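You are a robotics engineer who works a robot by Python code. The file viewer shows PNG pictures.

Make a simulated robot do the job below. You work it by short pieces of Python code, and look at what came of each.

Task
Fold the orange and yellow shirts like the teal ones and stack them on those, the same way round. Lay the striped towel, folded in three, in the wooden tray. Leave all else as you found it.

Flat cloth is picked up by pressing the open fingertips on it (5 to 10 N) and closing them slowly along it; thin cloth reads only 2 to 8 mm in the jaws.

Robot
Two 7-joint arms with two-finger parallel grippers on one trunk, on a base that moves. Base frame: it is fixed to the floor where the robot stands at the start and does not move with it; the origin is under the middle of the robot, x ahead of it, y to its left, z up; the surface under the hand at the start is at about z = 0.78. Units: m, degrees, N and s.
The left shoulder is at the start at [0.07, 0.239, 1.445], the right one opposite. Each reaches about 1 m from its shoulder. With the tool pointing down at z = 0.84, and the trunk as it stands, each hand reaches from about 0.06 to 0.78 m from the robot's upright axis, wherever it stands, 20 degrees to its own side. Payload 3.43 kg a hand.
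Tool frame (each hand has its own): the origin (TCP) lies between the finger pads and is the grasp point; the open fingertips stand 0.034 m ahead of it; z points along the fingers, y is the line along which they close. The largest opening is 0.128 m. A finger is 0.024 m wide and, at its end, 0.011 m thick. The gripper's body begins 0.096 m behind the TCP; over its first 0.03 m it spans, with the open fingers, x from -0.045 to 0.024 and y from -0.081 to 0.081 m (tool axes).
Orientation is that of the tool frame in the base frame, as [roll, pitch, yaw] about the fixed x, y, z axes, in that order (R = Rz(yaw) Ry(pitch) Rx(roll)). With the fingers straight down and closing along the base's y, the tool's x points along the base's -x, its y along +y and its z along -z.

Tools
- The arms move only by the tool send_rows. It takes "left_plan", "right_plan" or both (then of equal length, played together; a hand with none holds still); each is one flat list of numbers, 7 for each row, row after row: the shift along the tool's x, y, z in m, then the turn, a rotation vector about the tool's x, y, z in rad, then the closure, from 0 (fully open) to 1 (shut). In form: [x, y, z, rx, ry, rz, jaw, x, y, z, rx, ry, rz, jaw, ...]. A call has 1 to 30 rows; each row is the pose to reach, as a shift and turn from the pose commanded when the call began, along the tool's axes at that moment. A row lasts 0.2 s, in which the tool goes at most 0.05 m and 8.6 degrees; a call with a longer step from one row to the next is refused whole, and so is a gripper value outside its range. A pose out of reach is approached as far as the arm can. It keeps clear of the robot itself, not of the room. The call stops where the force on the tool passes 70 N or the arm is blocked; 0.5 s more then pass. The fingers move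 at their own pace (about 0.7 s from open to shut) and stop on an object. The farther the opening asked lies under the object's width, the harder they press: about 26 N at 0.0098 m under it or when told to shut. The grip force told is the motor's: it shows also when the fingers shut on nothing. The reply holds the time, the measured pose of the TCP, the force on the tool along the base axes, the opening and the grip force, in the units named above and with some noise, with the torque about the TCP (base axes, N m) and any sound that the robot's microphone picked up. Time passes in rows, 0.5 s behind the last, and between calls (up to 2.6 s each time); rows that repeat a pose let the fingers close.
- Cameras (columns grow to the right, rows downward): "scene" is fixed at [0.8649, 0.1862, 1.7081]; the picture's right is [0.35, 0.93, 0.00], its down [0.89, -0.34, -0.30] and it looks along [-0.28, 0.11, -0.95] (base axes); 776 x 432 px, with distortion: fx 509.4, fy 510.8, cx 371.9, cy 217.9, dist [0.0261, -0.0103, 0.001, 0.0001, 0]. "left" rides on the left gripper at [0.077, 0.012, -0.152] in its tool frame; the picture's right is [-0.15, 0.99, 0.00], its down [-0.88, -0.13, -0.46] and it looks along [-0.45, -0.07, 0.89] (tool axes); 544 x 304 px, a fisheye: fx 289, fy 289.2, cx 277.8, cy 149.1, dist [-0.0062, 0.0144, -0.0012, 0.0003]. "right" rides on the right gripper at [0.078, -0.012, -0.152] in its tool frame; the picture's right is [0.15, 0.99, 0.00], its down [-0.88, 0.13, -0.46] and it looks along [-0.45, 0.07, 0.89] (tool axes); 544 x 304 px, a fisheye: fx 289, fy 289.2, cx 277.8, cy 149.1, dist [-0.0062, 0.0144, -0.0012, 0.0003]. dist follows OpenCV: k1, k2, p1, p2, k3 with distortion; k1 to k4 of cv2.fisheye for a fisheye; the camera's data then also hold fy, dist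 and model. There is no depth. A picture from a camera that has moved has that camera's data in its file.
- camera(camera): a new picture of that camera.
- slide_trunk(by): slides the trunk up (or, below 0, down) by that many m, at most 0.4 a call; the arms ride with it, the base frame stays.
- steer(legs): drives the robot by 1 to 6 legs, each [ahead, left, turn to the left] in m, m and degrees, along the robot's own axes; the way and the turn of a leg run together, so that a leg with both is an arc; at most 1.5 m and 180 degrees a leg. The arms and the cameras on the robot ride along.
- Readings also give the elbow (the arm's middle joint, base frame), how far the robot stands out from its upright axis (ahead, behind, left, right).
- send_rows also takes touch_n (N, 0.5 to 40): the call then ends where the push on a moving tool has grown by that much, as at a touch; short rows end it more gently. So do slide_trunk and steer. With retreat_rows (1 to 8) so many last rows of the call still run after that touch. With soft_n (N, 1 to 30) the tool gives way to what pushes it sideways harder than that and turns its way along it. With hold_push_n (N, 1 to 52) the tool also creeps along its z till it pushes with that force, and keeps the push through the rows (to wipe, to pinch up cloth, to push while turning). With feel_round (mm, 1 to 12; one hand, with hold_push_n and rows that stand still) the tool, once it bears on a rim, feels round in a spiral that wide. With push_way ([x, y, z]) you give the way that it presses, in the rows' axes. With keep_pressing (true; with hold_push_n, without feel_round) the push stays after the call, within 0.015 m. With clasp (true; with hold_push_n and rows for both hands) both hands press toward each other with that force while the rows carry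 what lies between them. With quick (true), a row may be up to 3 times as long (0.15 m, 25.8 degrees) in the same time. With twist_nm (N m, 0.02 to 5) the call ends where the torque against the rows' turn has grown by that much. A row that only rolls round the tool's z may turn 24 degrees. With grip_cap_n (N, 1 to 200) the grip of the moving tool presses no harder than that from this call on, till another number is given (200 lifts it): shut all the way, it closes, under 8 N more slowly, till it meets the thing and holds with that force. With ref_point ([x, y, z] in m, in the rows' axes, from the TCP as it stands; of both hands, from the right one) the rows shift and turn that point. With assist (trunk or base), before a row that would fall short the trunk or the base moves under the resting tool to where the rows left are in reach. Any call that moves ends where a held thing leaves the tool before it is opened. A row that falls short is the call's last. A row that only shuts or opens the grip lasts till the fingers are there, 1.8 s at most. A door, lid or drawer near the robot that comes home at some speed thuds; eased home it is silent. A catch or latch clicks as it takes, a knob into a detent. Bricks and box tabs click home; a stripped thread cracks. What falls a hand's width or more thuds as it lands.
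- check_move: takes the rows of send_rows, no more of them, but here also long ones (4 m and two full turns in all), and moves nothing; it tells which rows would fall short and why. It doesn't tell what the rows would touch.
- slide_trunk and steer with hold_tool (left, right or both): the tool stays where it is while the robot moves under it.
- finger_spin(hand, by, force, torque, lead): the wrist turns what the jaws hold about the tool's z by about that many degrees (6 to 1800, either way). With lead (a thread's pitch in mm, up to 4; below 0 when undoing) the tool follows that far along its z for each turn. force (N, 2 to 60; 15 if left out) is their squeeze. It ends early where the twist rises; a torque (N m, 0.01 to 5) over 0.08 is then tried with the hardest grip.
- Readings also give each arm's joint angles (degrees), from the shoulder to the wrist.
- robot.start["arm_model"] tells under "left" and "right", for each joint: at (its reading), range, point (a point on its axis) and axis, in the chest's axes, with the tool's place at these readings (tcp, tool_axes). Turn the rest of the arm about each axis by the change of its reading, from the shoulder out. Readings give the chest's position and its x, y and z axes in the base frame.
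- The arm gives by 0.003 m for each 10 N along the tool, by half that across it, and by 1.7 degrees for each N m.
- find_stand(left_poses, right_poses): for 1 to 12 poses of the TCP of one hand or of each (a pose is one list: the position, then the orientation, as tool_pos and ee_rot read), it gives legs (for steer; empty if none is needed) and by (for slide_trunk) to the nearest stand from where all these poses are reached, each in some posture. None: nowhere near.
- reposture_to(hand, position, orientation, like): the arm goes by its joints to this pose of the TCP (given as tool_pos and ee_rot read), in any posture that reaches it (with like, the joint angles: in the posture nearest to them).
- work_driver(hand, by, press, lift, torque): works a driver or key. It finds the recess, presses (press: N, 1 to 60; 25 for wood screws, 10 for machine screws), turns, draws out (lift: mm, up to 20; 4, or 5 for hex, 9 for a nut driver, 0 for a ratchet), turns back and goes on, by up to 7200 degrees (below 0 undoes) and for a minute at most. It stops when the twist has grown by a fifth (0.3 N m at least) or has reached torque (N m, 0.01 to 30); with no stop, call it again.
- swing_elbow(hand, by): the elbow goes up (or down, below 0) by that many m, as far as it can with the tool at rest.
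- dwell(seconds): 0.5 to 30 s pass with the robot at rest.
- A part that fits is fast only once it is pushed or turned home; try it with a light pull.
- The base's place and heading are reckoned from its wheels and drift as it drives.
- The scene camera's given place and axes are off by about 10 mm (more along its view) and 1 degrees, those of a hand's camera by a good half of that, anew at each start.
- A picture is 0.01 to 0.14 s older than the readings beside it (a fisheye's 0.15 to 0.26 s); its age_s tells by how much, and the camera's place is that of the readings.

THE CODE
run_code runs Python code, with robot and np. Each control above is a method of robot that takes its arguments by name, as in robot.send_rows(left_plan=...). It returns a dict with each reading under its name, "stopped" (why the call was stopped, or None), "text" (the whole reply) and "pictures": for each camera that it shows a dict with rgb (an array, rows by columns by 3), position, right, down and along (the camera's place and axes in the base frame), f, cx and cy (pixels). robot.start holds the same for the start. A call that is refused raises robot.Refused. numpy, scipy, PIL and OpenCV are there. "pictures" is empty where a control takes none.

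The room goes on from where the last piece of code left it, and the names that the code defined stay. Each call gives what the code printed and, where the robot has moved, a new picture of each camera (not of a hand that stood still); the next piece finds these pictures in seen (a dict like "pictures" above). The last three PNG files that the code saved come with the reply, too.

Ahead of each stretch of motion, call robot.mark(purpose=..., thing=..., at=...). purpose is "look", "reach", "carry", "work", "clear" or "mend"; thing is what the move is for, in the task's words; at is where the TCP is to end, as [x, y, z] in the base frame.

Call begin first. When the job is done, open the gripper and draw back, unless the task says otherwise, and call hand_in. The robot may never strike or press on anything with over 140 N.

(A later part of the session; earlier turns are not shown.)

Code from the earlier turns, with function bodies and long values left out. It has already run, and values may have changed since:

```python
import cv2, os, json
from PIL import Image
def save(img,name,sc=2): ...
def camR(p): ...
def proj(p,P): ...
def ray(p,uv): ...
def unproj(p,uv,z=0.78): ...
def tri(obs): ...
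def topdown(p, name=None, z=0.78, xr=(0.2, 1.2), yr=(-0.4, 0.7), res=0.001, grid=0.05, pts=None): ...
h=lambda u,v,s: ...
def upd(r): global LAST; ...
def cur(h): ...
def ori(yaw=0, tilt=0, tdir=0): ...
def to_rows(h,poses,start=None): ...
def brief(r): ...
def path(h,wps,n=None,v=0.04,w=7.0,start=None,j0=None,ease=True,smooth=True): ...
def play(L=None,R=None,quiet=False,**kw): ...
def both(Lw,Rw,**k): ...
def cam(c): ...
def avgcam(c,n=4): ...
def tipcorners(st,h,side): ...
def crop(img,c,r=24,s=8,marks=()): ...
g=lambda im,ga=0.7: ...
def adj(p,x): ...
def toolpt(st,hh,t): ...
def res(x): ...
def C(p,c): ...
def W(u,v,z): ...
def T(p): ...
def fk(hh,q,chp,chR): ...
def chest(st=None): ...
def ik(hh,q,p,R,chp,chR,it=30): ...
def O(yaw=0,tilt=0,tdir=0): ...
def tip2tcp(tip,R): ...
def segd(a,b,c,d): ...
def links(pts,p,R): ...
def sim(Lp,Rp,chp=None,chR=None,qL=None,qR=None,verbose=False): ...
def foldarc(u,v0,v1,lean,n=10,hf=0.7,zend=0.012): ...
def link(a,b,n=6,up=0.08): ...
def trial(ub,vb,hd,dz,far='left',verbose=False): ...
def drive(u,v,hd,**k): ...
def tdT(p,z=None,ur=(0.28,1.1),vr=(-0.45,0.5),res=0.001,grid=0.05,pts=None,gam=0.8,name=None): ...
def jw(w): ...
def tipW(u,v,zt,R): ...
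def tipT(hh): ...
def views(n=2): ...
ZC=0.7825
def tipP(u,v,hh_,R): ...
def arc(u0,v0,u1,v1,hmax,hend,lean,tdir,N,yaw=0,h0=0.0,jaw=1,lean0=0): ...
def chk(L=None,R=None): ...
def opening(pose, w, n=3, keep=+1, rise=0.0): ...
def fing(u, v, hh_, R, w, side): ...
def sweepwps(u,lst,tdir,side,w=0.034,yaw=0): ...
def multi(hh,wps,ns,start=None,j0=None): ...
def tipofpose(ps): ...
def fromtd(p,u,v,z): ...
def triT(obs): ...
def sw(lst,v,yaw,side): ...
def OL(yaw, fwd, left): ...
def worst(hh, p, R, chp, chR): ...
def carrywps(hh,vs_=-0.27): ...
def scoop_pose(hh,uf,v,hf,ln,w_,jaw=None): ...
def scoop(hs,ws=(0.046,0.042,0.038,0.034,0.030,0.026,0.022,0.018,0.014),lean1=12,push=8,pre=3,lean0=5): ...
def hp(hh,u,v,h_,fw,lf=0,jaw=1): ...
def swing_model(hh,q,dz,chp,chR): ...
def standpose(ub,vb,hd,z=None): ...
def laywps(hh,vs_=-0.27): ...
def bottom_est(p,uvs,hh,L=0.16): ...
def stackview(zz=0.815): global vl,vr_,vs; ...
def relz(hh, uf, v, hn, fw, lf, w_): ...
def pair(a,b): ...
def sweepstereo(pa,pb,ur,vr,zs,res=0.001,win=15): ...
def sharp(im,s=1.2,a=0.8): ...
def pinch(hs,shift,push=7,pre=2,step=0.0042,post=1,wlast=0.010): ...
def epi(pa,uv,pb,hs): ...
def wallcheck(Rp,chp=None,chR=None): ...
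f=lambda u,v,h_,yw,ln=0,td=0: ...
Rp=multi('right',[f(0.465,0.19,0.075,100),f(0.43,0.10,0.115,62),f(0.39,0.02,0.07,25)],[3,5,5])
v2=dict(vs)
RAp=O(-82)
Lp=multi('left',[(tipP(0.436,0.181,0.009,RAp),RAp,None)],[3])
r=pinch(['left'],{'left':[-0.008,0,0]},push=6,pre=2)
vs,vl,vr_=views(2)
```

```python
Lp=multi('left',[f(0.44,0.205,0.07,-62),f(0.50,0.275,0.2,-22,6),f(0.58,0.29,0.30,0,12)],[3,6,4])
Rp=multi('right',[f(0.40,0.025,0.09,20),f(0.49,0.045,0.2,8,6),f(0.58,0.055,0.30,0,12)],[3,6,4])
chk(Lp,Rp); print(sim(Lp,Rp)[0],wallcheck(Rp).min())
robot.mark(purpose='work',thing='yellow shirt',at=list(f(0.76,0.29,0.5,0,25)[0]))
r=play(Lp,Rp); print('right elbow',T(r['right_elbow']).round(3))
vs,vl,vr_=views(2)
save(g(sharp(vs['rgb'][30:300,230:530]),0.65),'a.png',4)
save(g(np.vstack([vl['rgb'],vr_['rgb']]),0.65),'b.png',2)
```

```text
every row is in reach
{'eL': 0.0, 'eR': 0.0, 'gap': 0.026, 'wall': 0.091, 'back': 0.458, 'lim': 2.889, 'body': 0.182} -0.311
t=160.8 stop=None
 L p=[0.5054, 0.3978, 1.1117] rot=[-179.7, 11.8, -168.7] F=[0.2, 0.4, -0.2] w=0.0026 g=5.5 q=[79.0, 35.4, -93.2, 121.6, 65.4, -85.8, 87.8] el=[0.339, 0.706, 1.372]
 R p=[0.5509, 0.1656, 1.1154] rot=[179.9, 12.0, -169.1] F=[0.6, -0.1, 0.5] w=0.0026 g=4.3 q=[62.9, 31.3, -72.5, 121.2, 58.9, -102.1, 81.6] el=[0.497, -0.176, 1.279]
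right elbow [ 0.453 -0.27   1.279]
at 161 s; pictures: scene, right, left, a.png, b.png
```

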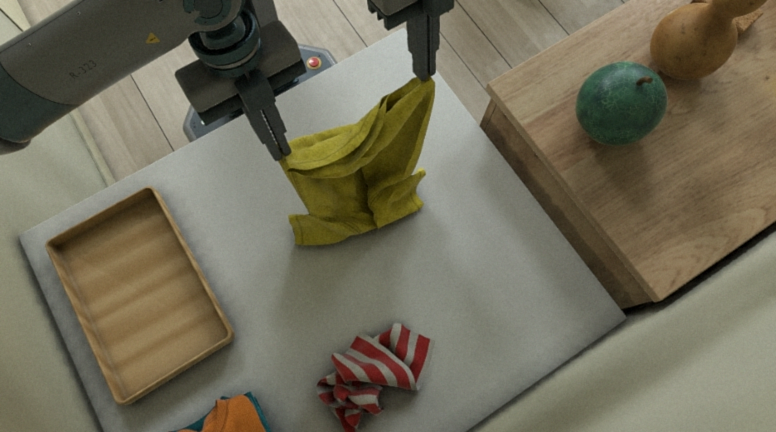

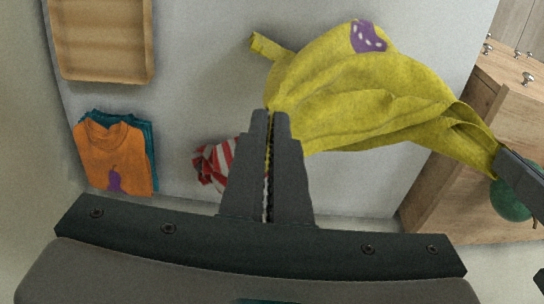

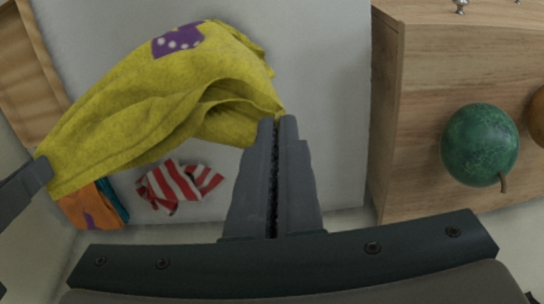

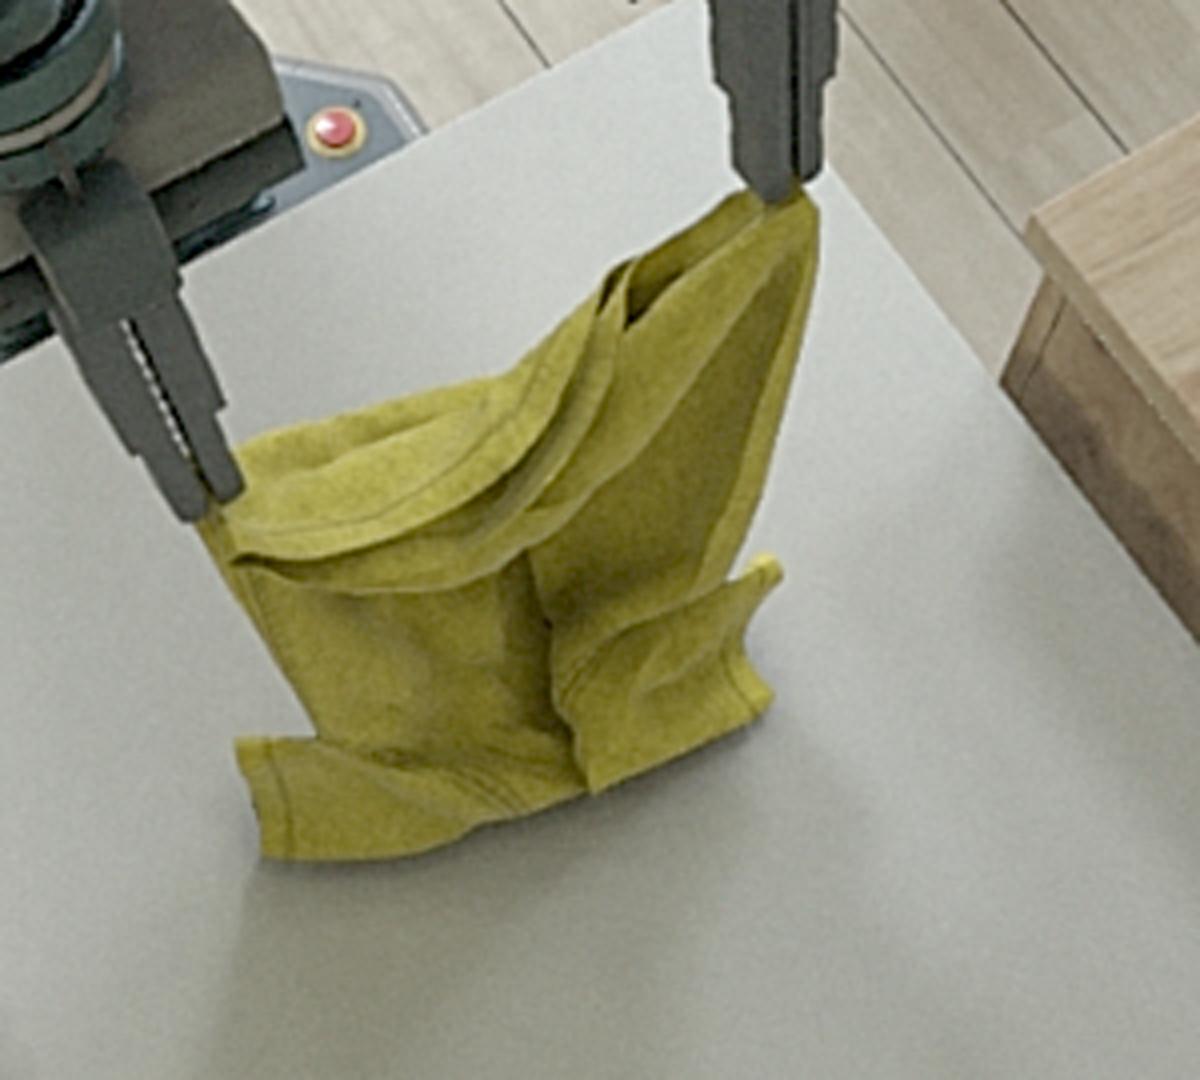

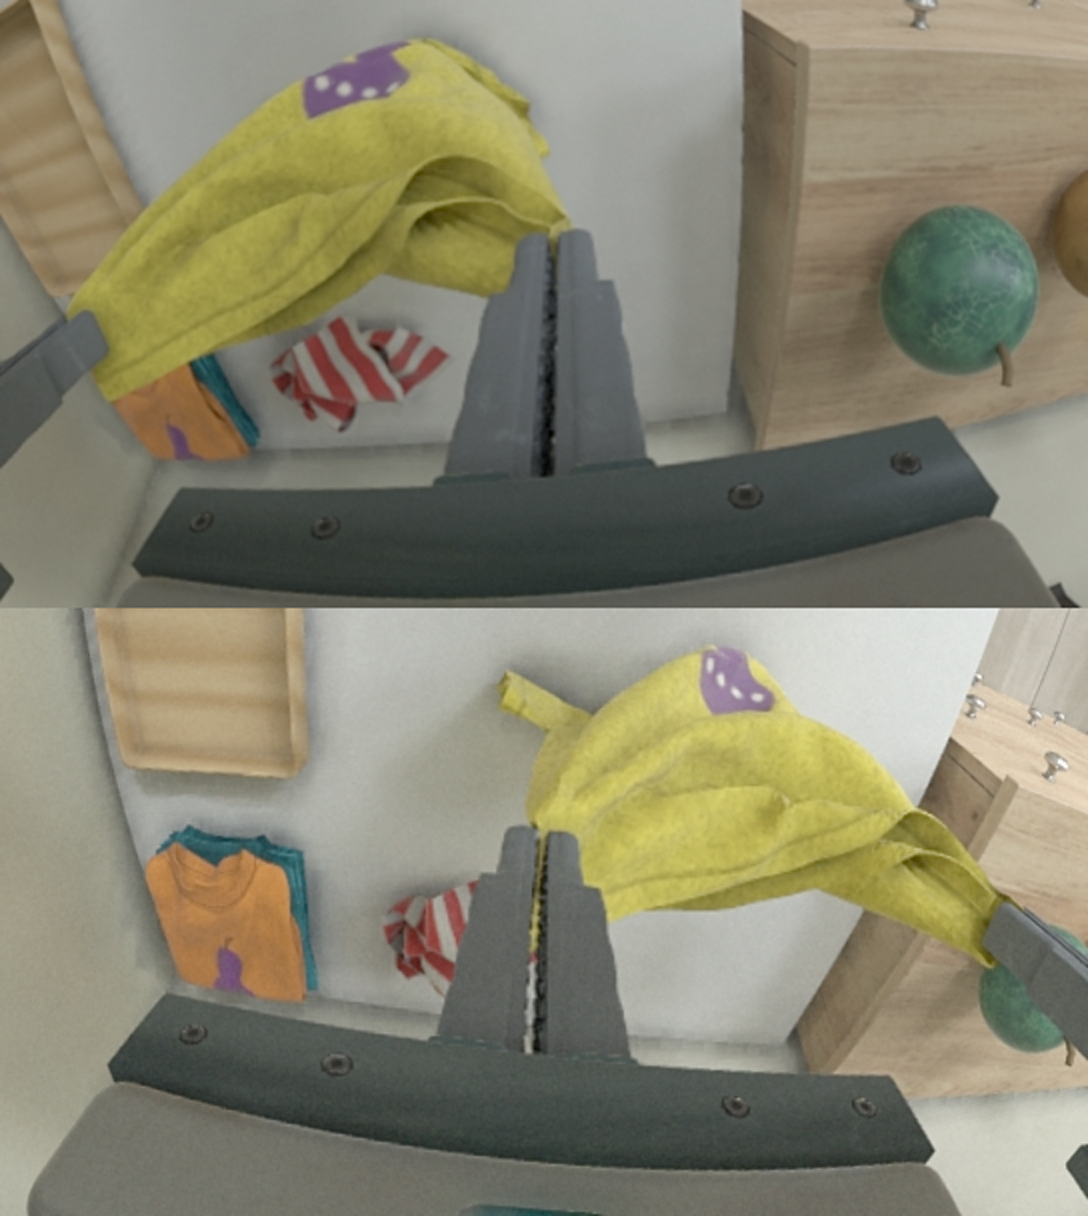

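```python
Lp=multi('left',[f(0.63,0.302,0.42,0,18),f(0.70,0.304,0.52,0,26)],[4,4])
Rp=multi('right',[f(0.63,0.040,0.42,0,18),f(0.70,0.036,0.52,0,26)],[4,4])
chk(Lp,Rp); print(sim(Lp,Rp)[0],wallcheck(Rp).min())
r=play(Lp,Rp); print('right elbow',T(r['right_elbow']).round(3))
vs,vl,vr_=views(1)
save(g(sharp(vs['rgb'][30:330,230:580]),0.65),'a.png',3.5)
save(g(np.vstack([vl['rgb'],vr_['rgb']]),0.65),'b.png',2)
```

```text
every row is in reach
{'eL': 0.0, 'eR': 0.0, 'gap': 0.071, 'wall': 0.095, 'back': 0.341, 'lim': 9.305, 'body': 0.296} -0.292
t=163.3 stop=None
 L p=[0.6133, 0.4319, 1.3334] rot=[179.7, 25.7, -168.7] F=[0.0, 0.6, -0.6] w=0.0026 g=5.7 q=[98.1, 34.6, -83.9, 111.6, 74.7, -91.8, 76.0] el=[0.345, 0.702, 1.4989]
 R p=[0.6643, 0.1694, 1.3334] rot=[-179.9, 26.2, -168.6] F=[1.0, -0.2, 1.4] w=0.0026 g=4.1 q=[90.3, 32.4, -73.5, 111.8, 70.2, -99.5, 74.3] el=[0.531, -0.177, 1.455]
right elbow [ 0.486 -0.278  1.455]
at 163 s; pictures: scene, right, left, a.png, b.png
```

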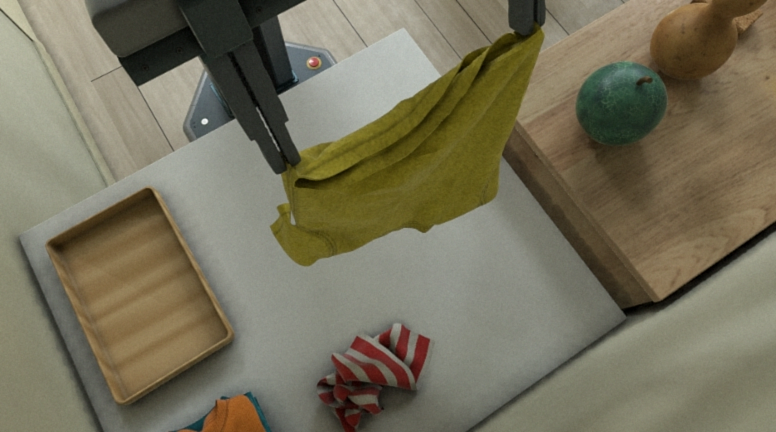

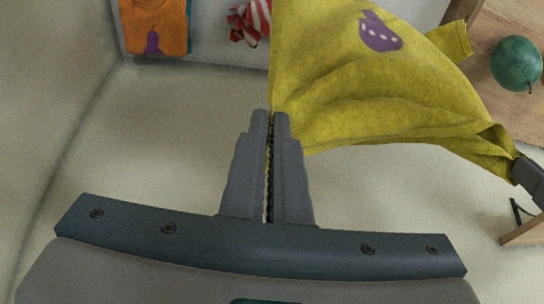

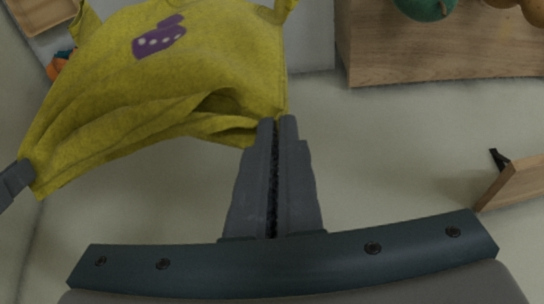

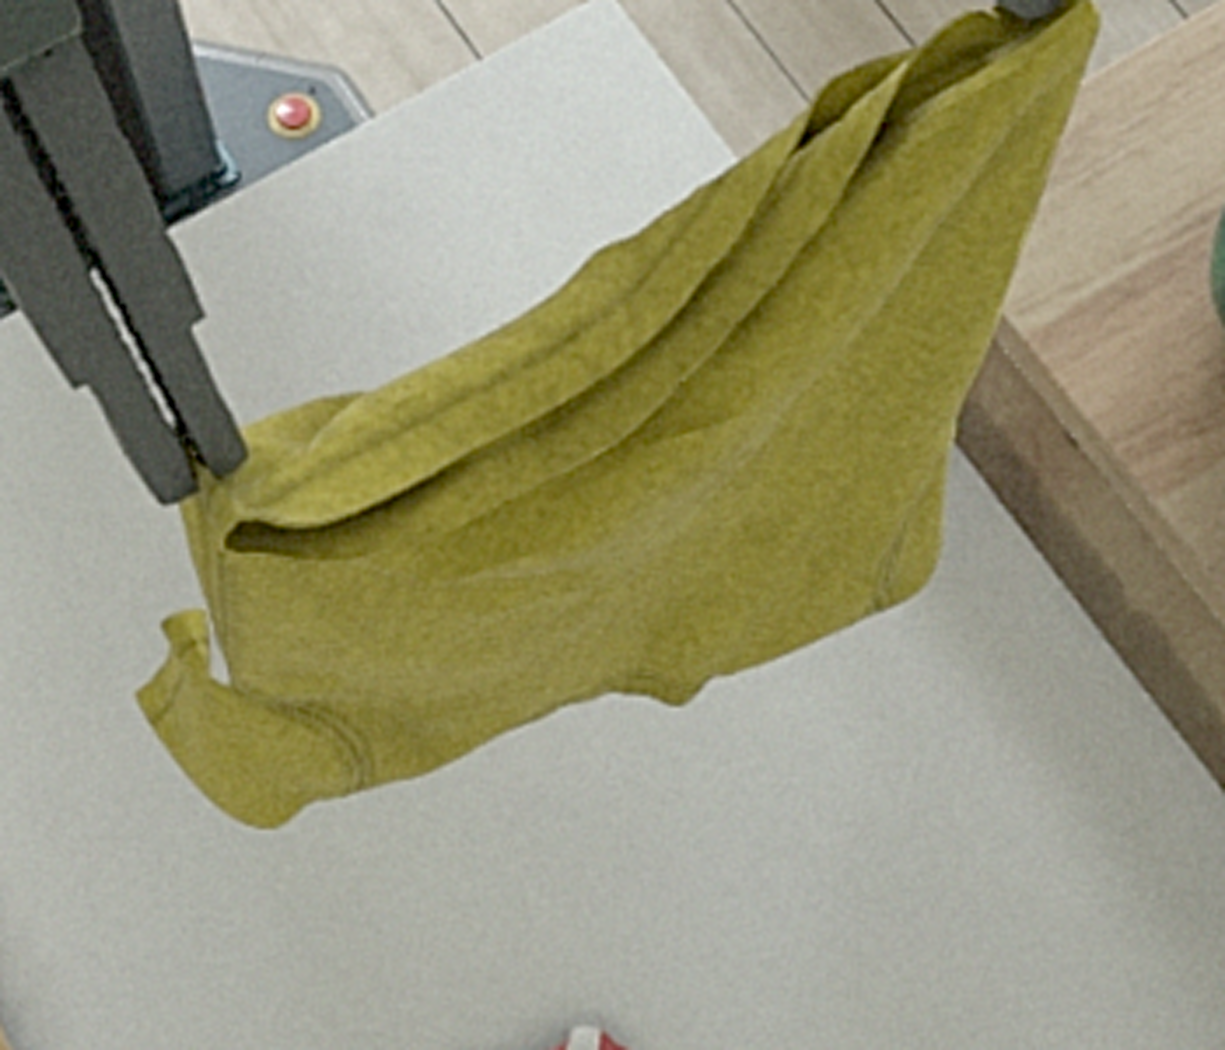

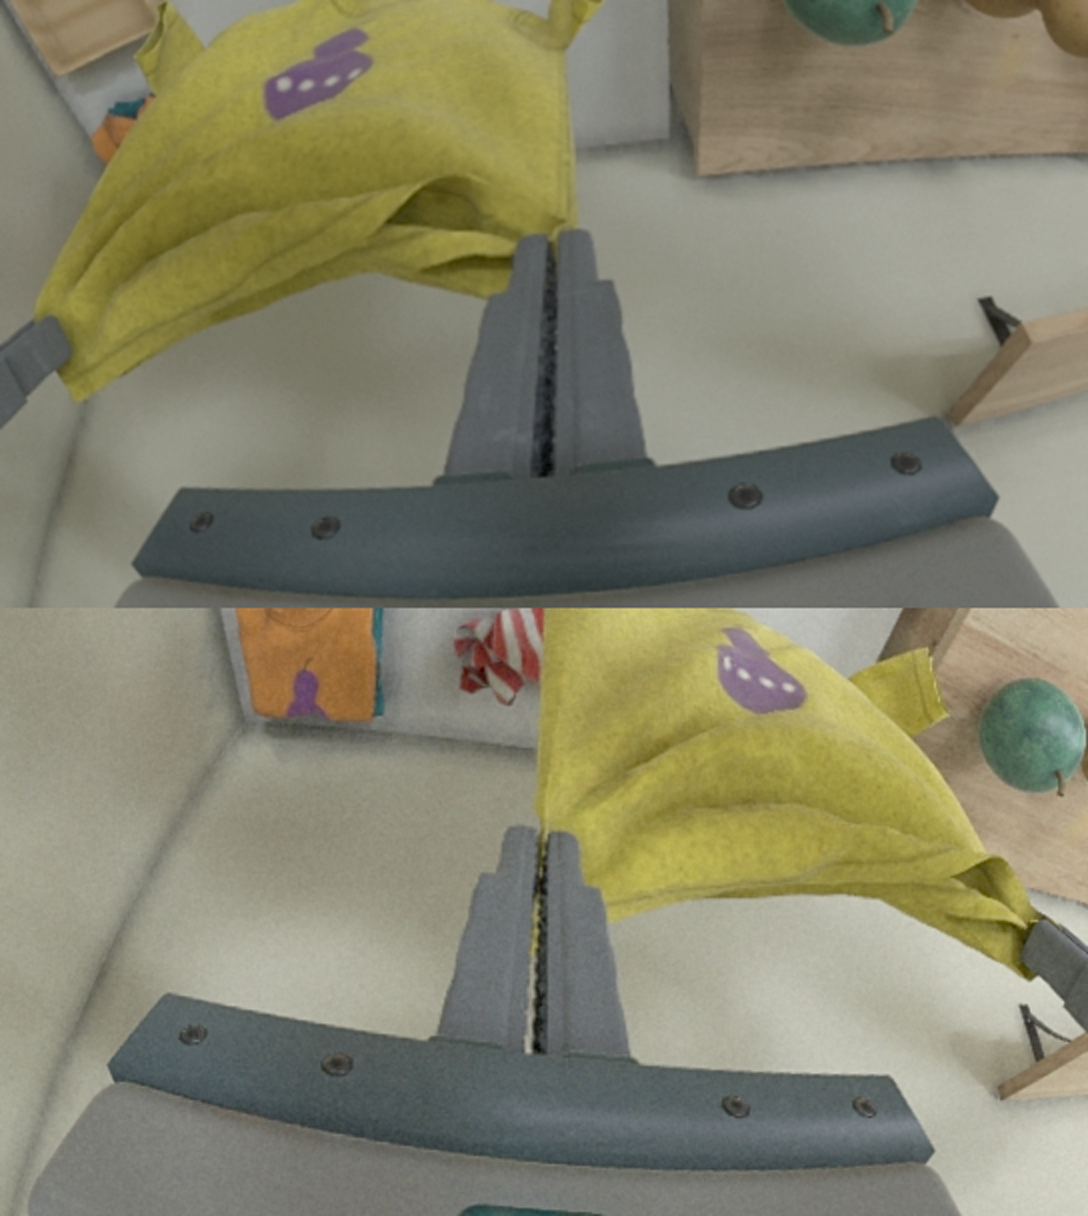

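```python
vs,vl,vr_=views(1)
save(g(sharp(vs['rgb'][180:290,255:375]),0.65),'a.png',8)
save(g(np.vstack([vl['rgb'][0:90,50:320],vr_['rgb'][0:90,240:510]]),0.65),'b.png',5)
for uv in[(269,228),(277,207),(305,265),(335,255),(424,231),(496,195)]:
    print(uv,[T(unproj(vs,[uv],ZC+hh_)[0])[:2].round(3).tolist() for hh_ in(0.09,0.13,0.18,0.26)],np.round(epi(vs,uv,vl,(0.13,0.18,0.26))).tolist())
```

```text
(269, 228) [[0.594, -0.013], [0.608, -0.012], [0.625, -0.011], [0.653, -0.008]] [[91.0, -31.0], [83.0, -14.0], [70.0, 19.0]]
(277, 207) [[0.568, 0.017], [0.583, 0.017], [0.602, 0.016], [0.632, 0.016]] [[98.0, -48.0], [90.0, -30.0], [75.0, 3.0]]
(305, 265) [[0.684, 0.008], [0.693, 0.008], [0.705, 0.008], [0.724, 0.008]] [[116.0, 2.0], [109.0, 19.0], [96.0, 50.0]]
(335, 255) [[0.696, 0.059], [0.705, 0.057], [0.716, 0.054], [0.734, 0.05]] [[139.0, -0.0], [131.0, 16.0], [118.0, 48.0]]
(424, 231) [[0.741, 0.211], [0.748, 0.202], [0.756, 0.19], [0.77, 0.171]] [[215.0, 0.0], [206.0, 16.0], [191.0, 48.0]]
(496, 195) [[0.753, 0.356], [0.76, 0.339], [0.768, 0.319], [0.78, 0.287]] [[288.0, -7.0], [280.0, 9.0], [263.0, 40.0]]
at 166 s; pictures: a.png, b.png
```

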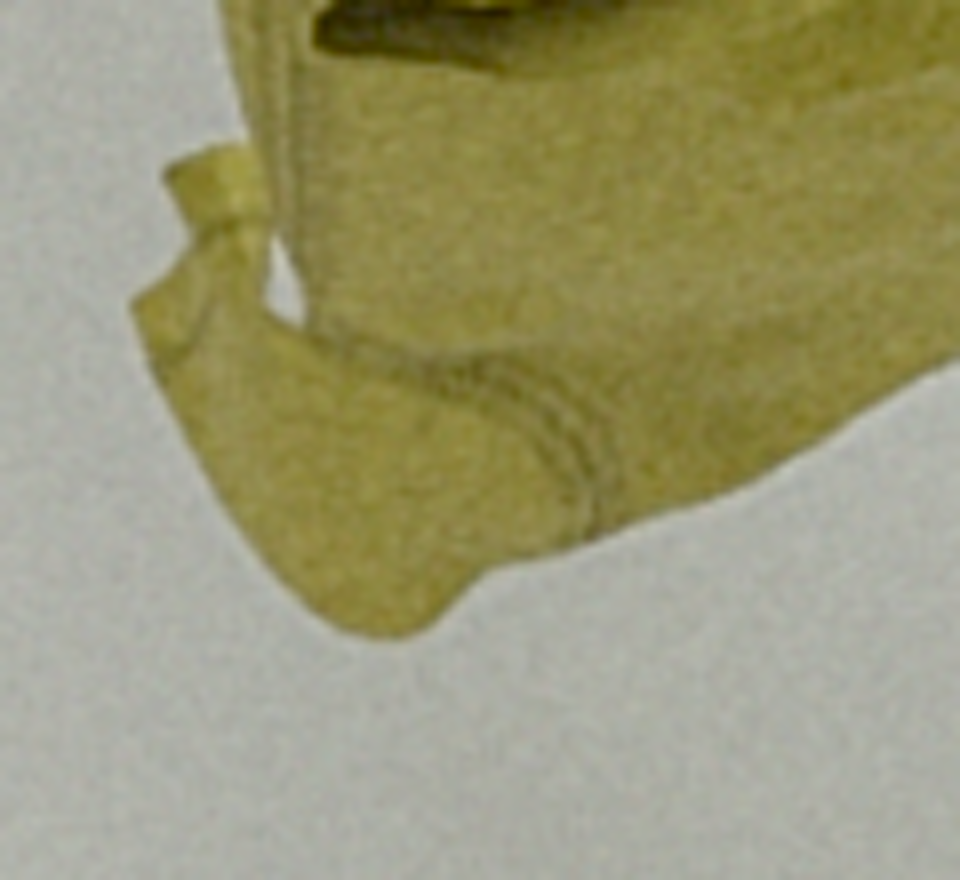

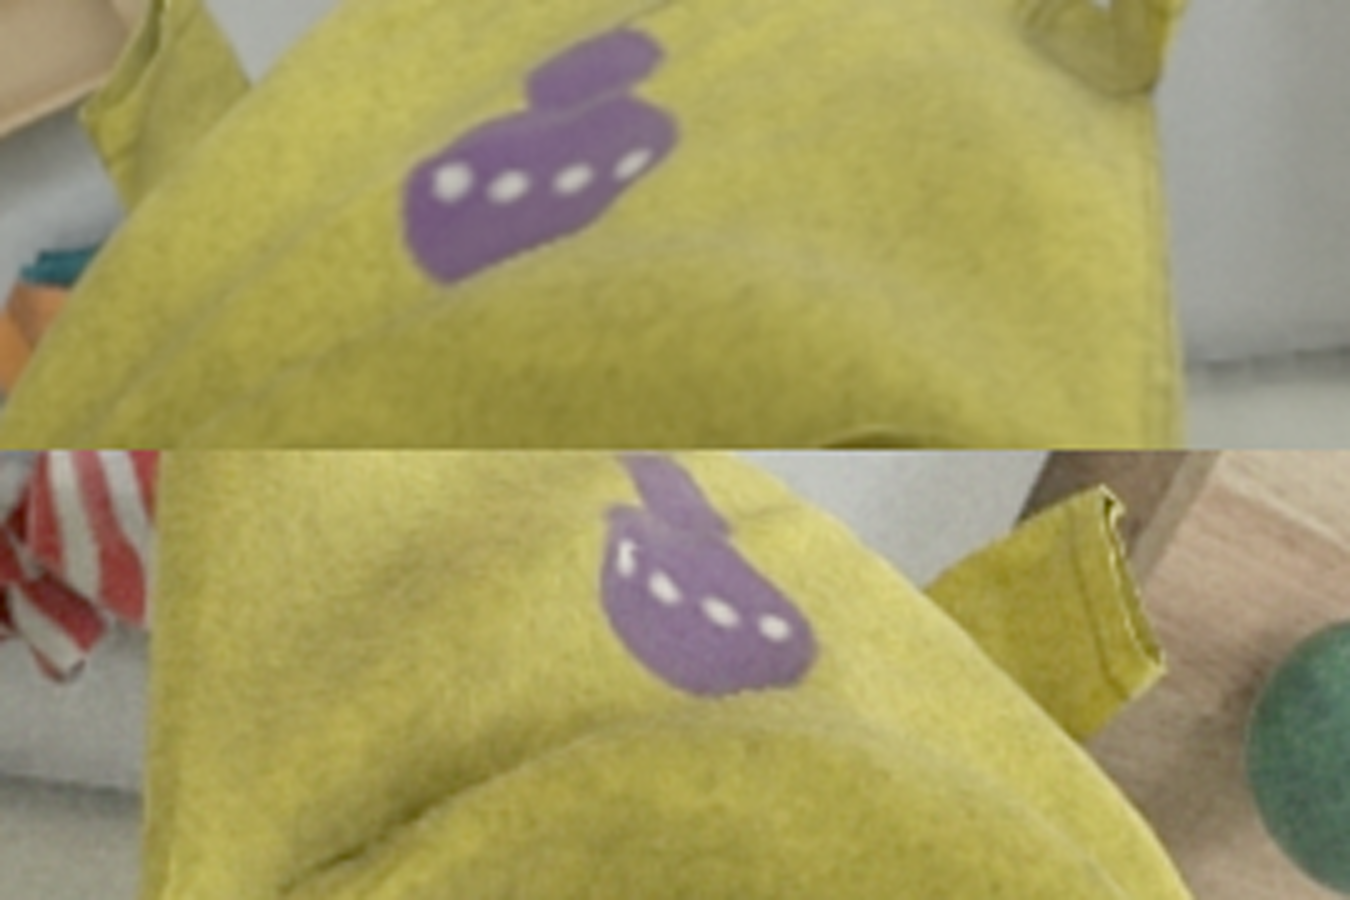

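```python
HV={'left':0.306,'right':0.034}
def two(lst,ns):
    return [multi(hh,[f(u,HV[hh],h_,0,ln) for u,h_,ln in lst],ns) for hh in('left','right')]
Lp,Rp=two([(0.62,0.46,18),(0.64,0.385,15),(0.80,0.29,15)],[4,3,7])
chk(Lp,Rp); print(sim(Lp,Rp)[0],wallcheck(Rp).min())
robot.mark(purpose='work',thing='yellow shirt',at=list(Lp[-1][0]))
r=play(Lp,Rp); print('right elbow',T(r['right_elbow']).round(3))
vs,vl,vr_=views(1)
save(g(np.vstack([vl['rgb'],vr_['rgb']]),0.65),'b.png',2)
```

```text
every row is in reach
{'eL': 0.0, 'eR': 0.0, 'gap': 0.095, 'wall': 0.079, 'back': 0.239, 'lim': 13.575, 'body': 0.317} -0.298
t=172.8 stop=None
 L p=[0.7176, 0.4551, 1.1058] rot=[-179.9, 15.1, -168.8] F=[0.0, 0.5, -0.9] w=0.0026 g=6.2 q=[80.7, 25.5, -90.8, 79.5, 69.7, -74.9, 56.9] el=[0.385, 0.648, 1.378]
 R p=[0.7692, 0.1889, 1.1058] rot=[-180.0, 14.9, -168.6] F=[0.5, -0.8, 1.1] w=0.0026 g=4.3 q=[75.9, 24.1, -82.3, 79.2, 64.6, -80.5, 55.2] el=[0.534, -0.118, 1.349]
right elbow [ 0.501 -0.22   1.349]
at 173 s; pictures: scene, right, left, b.png
```

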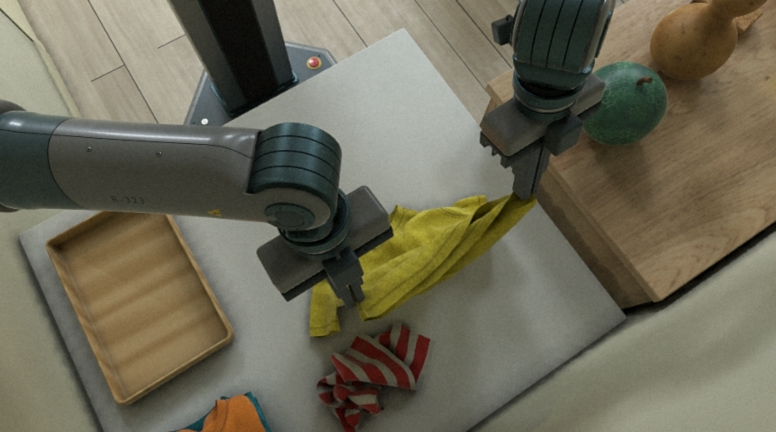

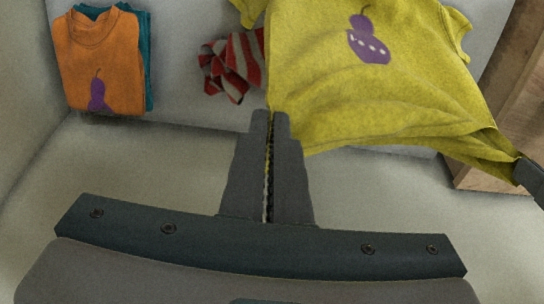

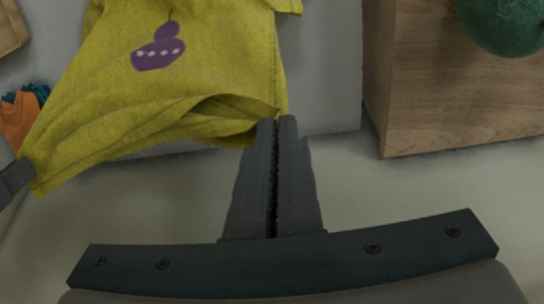

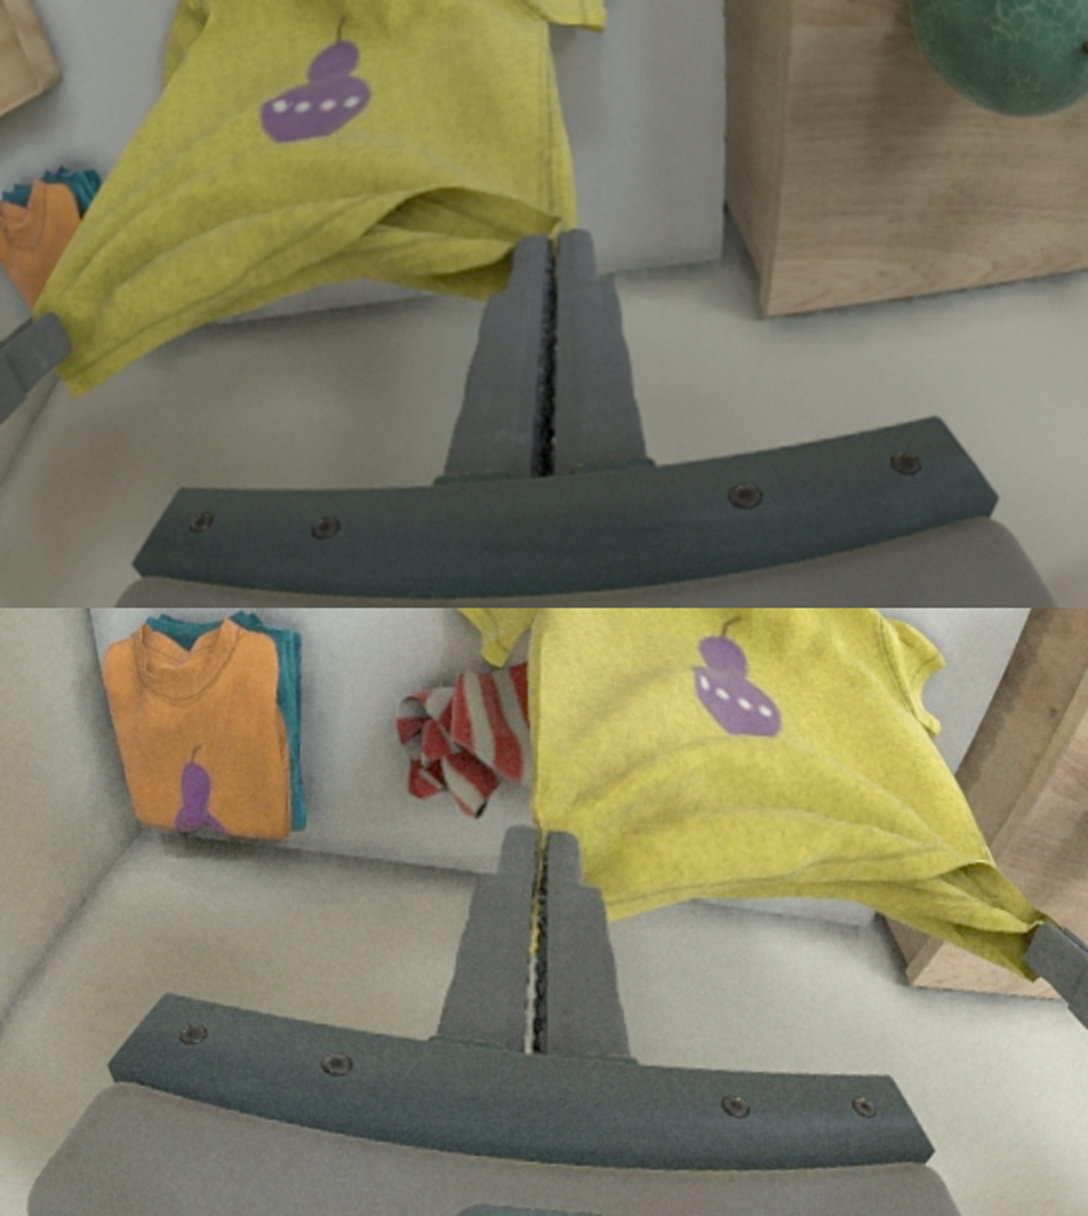

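```python
Lp,Rp=two([(0.80,0.38,15),(0.78,0.455,15)],[3,3])
chk(Lp,Rp); print(sim(Lp,Rp)[0],wallcheck(Rp).min())
r=play(Lp,Rp); print('right elbow',T(r['right_elbow']).round(3))
vs,vl,vr_=views(1)
save(g(np.vstack([vl['rgb'],vr_['rgb']]),0.65),'b.png',2)
```

```text
every row is in reach
{'eL': 0.0, 'eR': 0.0, 'gap': 0.097, 'wall': 0.139, 'back': 0.237, 'lim': 21.51, 'body': 0.431} -0.236
t=175.8 stop=None
 L p=[0.6946, 0.4511, 1.2708] rot=[-179.9, 15.1, -168.8] F=[0.3, 0.4, -0.2] w=0.0026 g=5.3 q=[92.9, 28.2, -85.8, 87.3, 79.1, -87.7, 58.9] el=[0.379, 0.665, 1.468]
 R p=[0.7482, 0.1838, 1.2717] rot=[-180.0, 15.0, -168.6] F=[0.8, 0.0, 0.8] w=0.0026 g=4.6 q=[88.2, 26.3, -78.0, 86.5, 74.6, -93.1, 58.0] el=[0.543, -0.132, 1.44]
right elbow [ 0.507 -0.236  1.44 ]
at 176 s; pictures: scene, right, left, b.png
```

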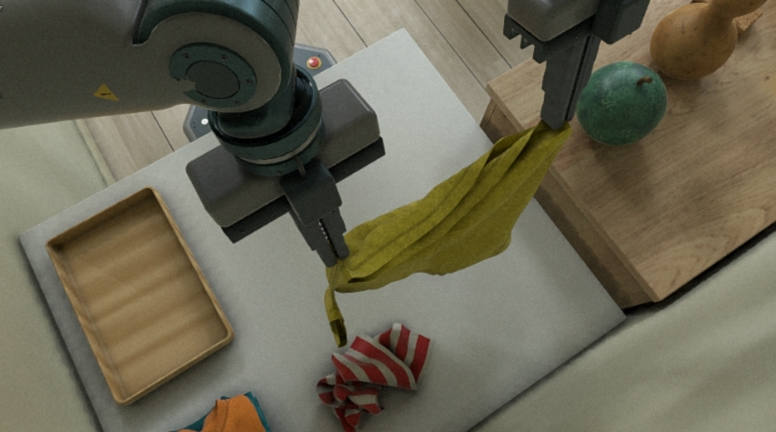

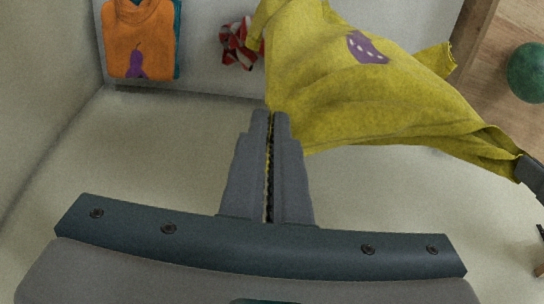

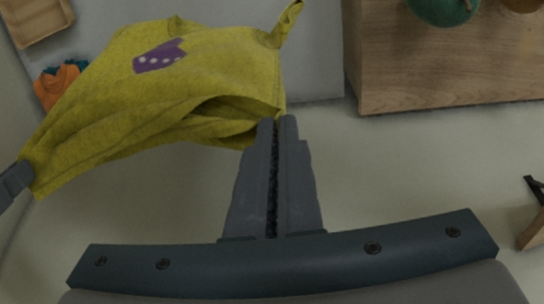

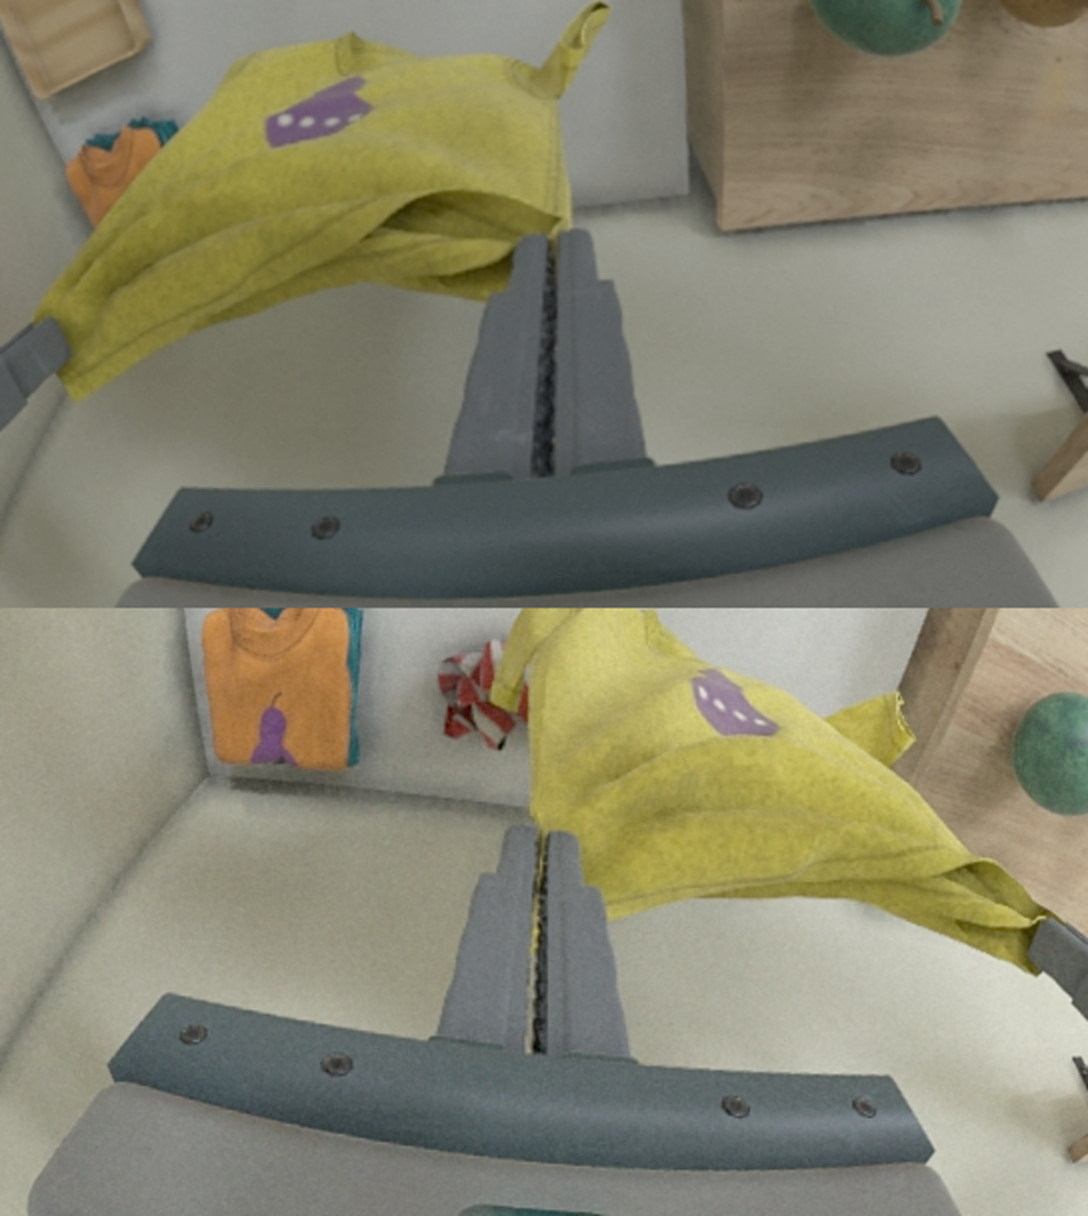

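```python
import inspect
vs,vl,vr_=views(3)
save(g(vs['rgb'],0.7),'s.png',2)
save(g(vl['rgb'],0.7),'l.png',2)
save(g(vr_['rgb'],0.7),'r.png',2)
print(tipT('left'),tipT('right'))
```

```text
[0.77838327 0.30617628 0.46097398] [0.77851062 0.03364543 0.46185852]
at 179 s; pictures: s.png, l.png, r.png
```

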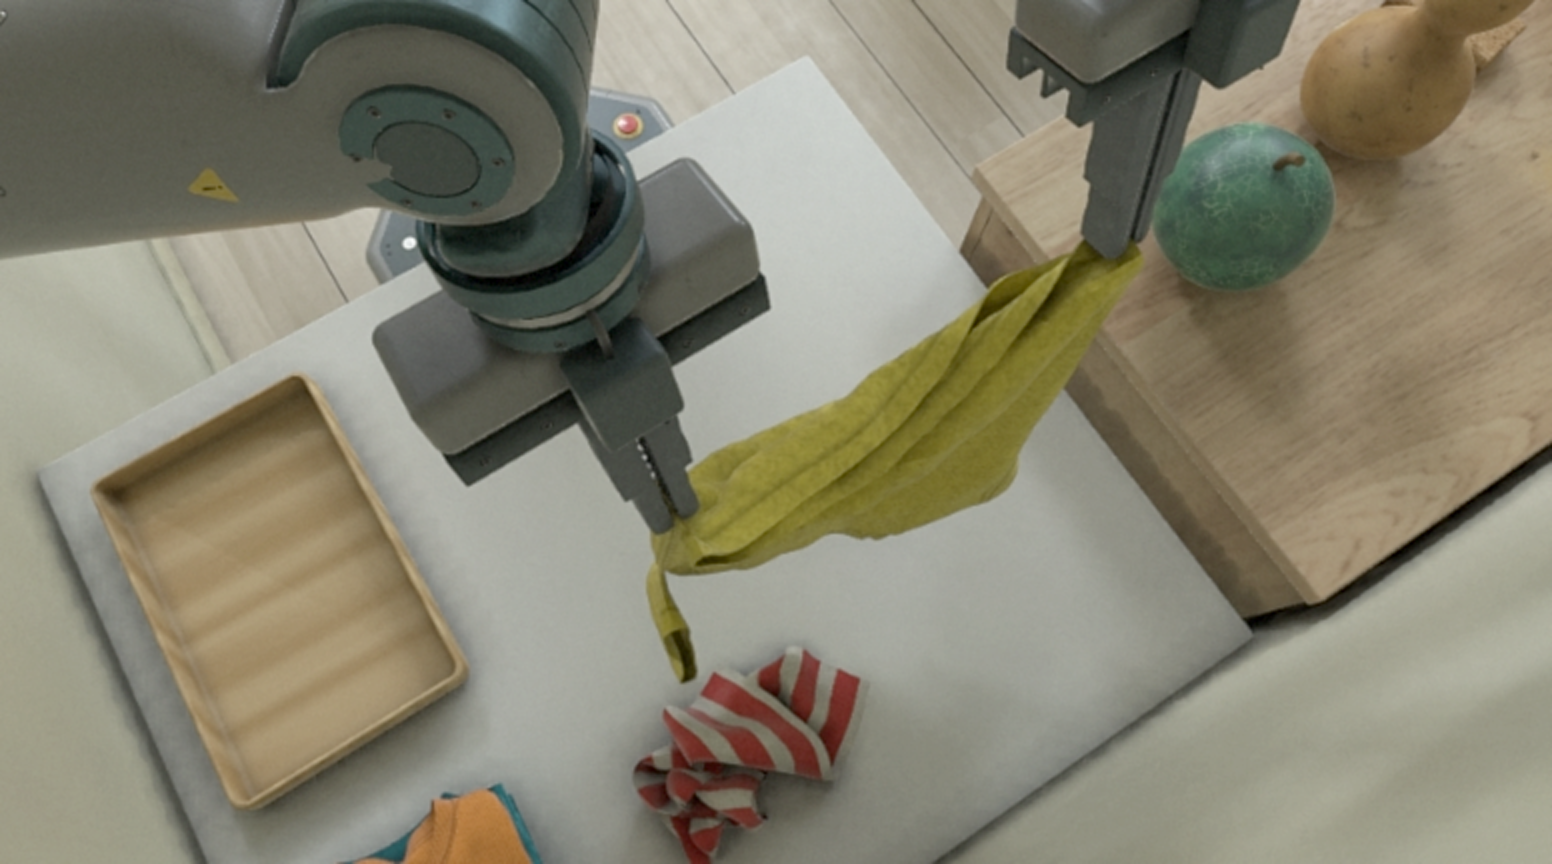

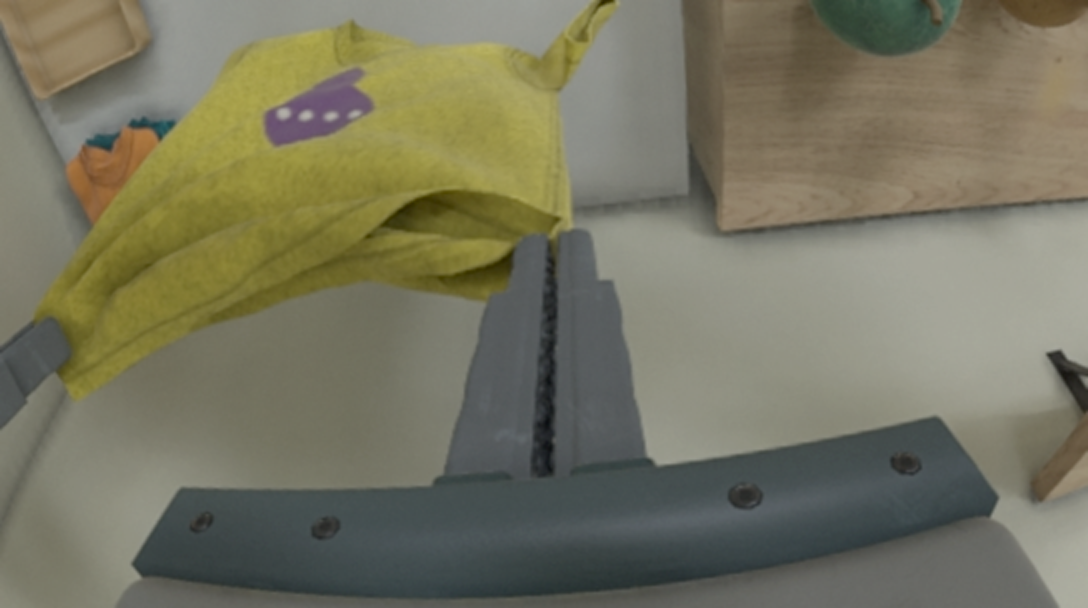

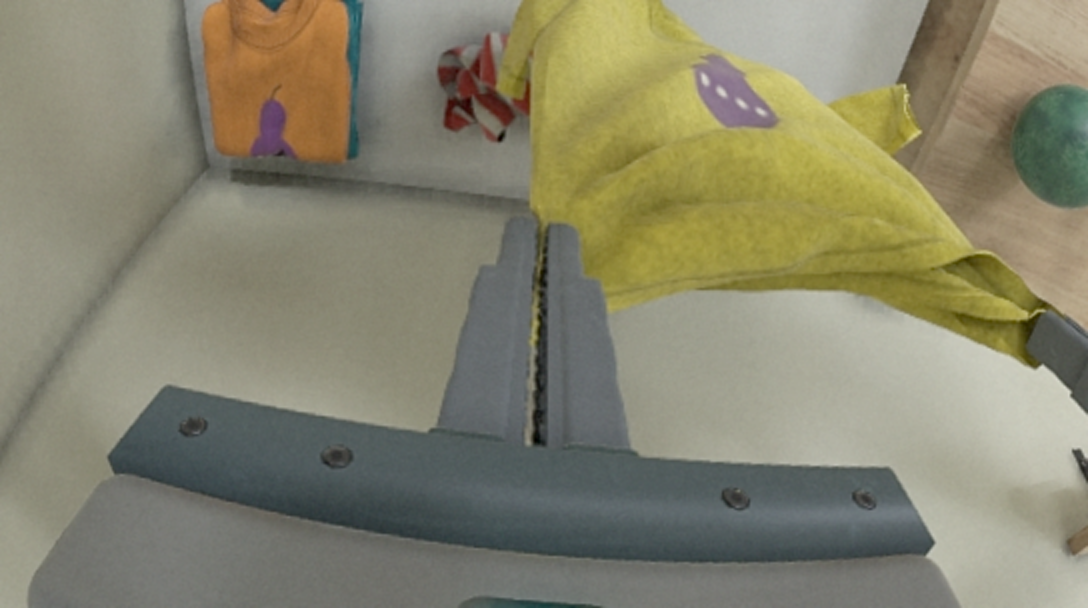

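```python
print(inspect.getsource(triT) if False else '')
def cr(p,x0,y0,x1,y1,s=5,ga=0.7):
    im=g(p['rgb'],ga)[y0:y1,x0:x1]
    im=cv2.resize(im,None,fx=s,fy=s,interpolation=cv2.INTER_CUBIC).copy()
    for xx in range((x0//10+1)*10,x1,10):
        cv2.line(im,(int((xx-x0+0.5)*s),0),(int((xx-x0+0.5)*s),6),(255,0,0),1)
        if xx%20==0: cv2.putText(im,str(xx),(int((xx-x0+0.5)*s)-12,18),cv2.FONT_HERSHEY_SIMPLEX,0.4,(255,0,0),1)
    for yy in range((y0//10+1)*10,y1,10):
        cv2.line(im,(0,int((yy-y0+0.5)*s)),(6,int((yy-y0+0.5)*s)),(255,0,0),1)
        if yy%20==0: cv2.putText(im,str(yy),(8,int((yy-y0+0.5)*s)+4),cv2.FONT_HERSHEY_SIMPLEX,0.4,(255,0,0),1)
    return im
import cv2
save(cr(vl,90,0,330,130,6),'l.png',1)
save(cr(vr_,230,0,480,130,6),'r.png',1)
save(cr(vs,300,100,600,360,4),'s.png',1)
```

```text
at 179 s; pictures: l.png, r.png, s.png
```

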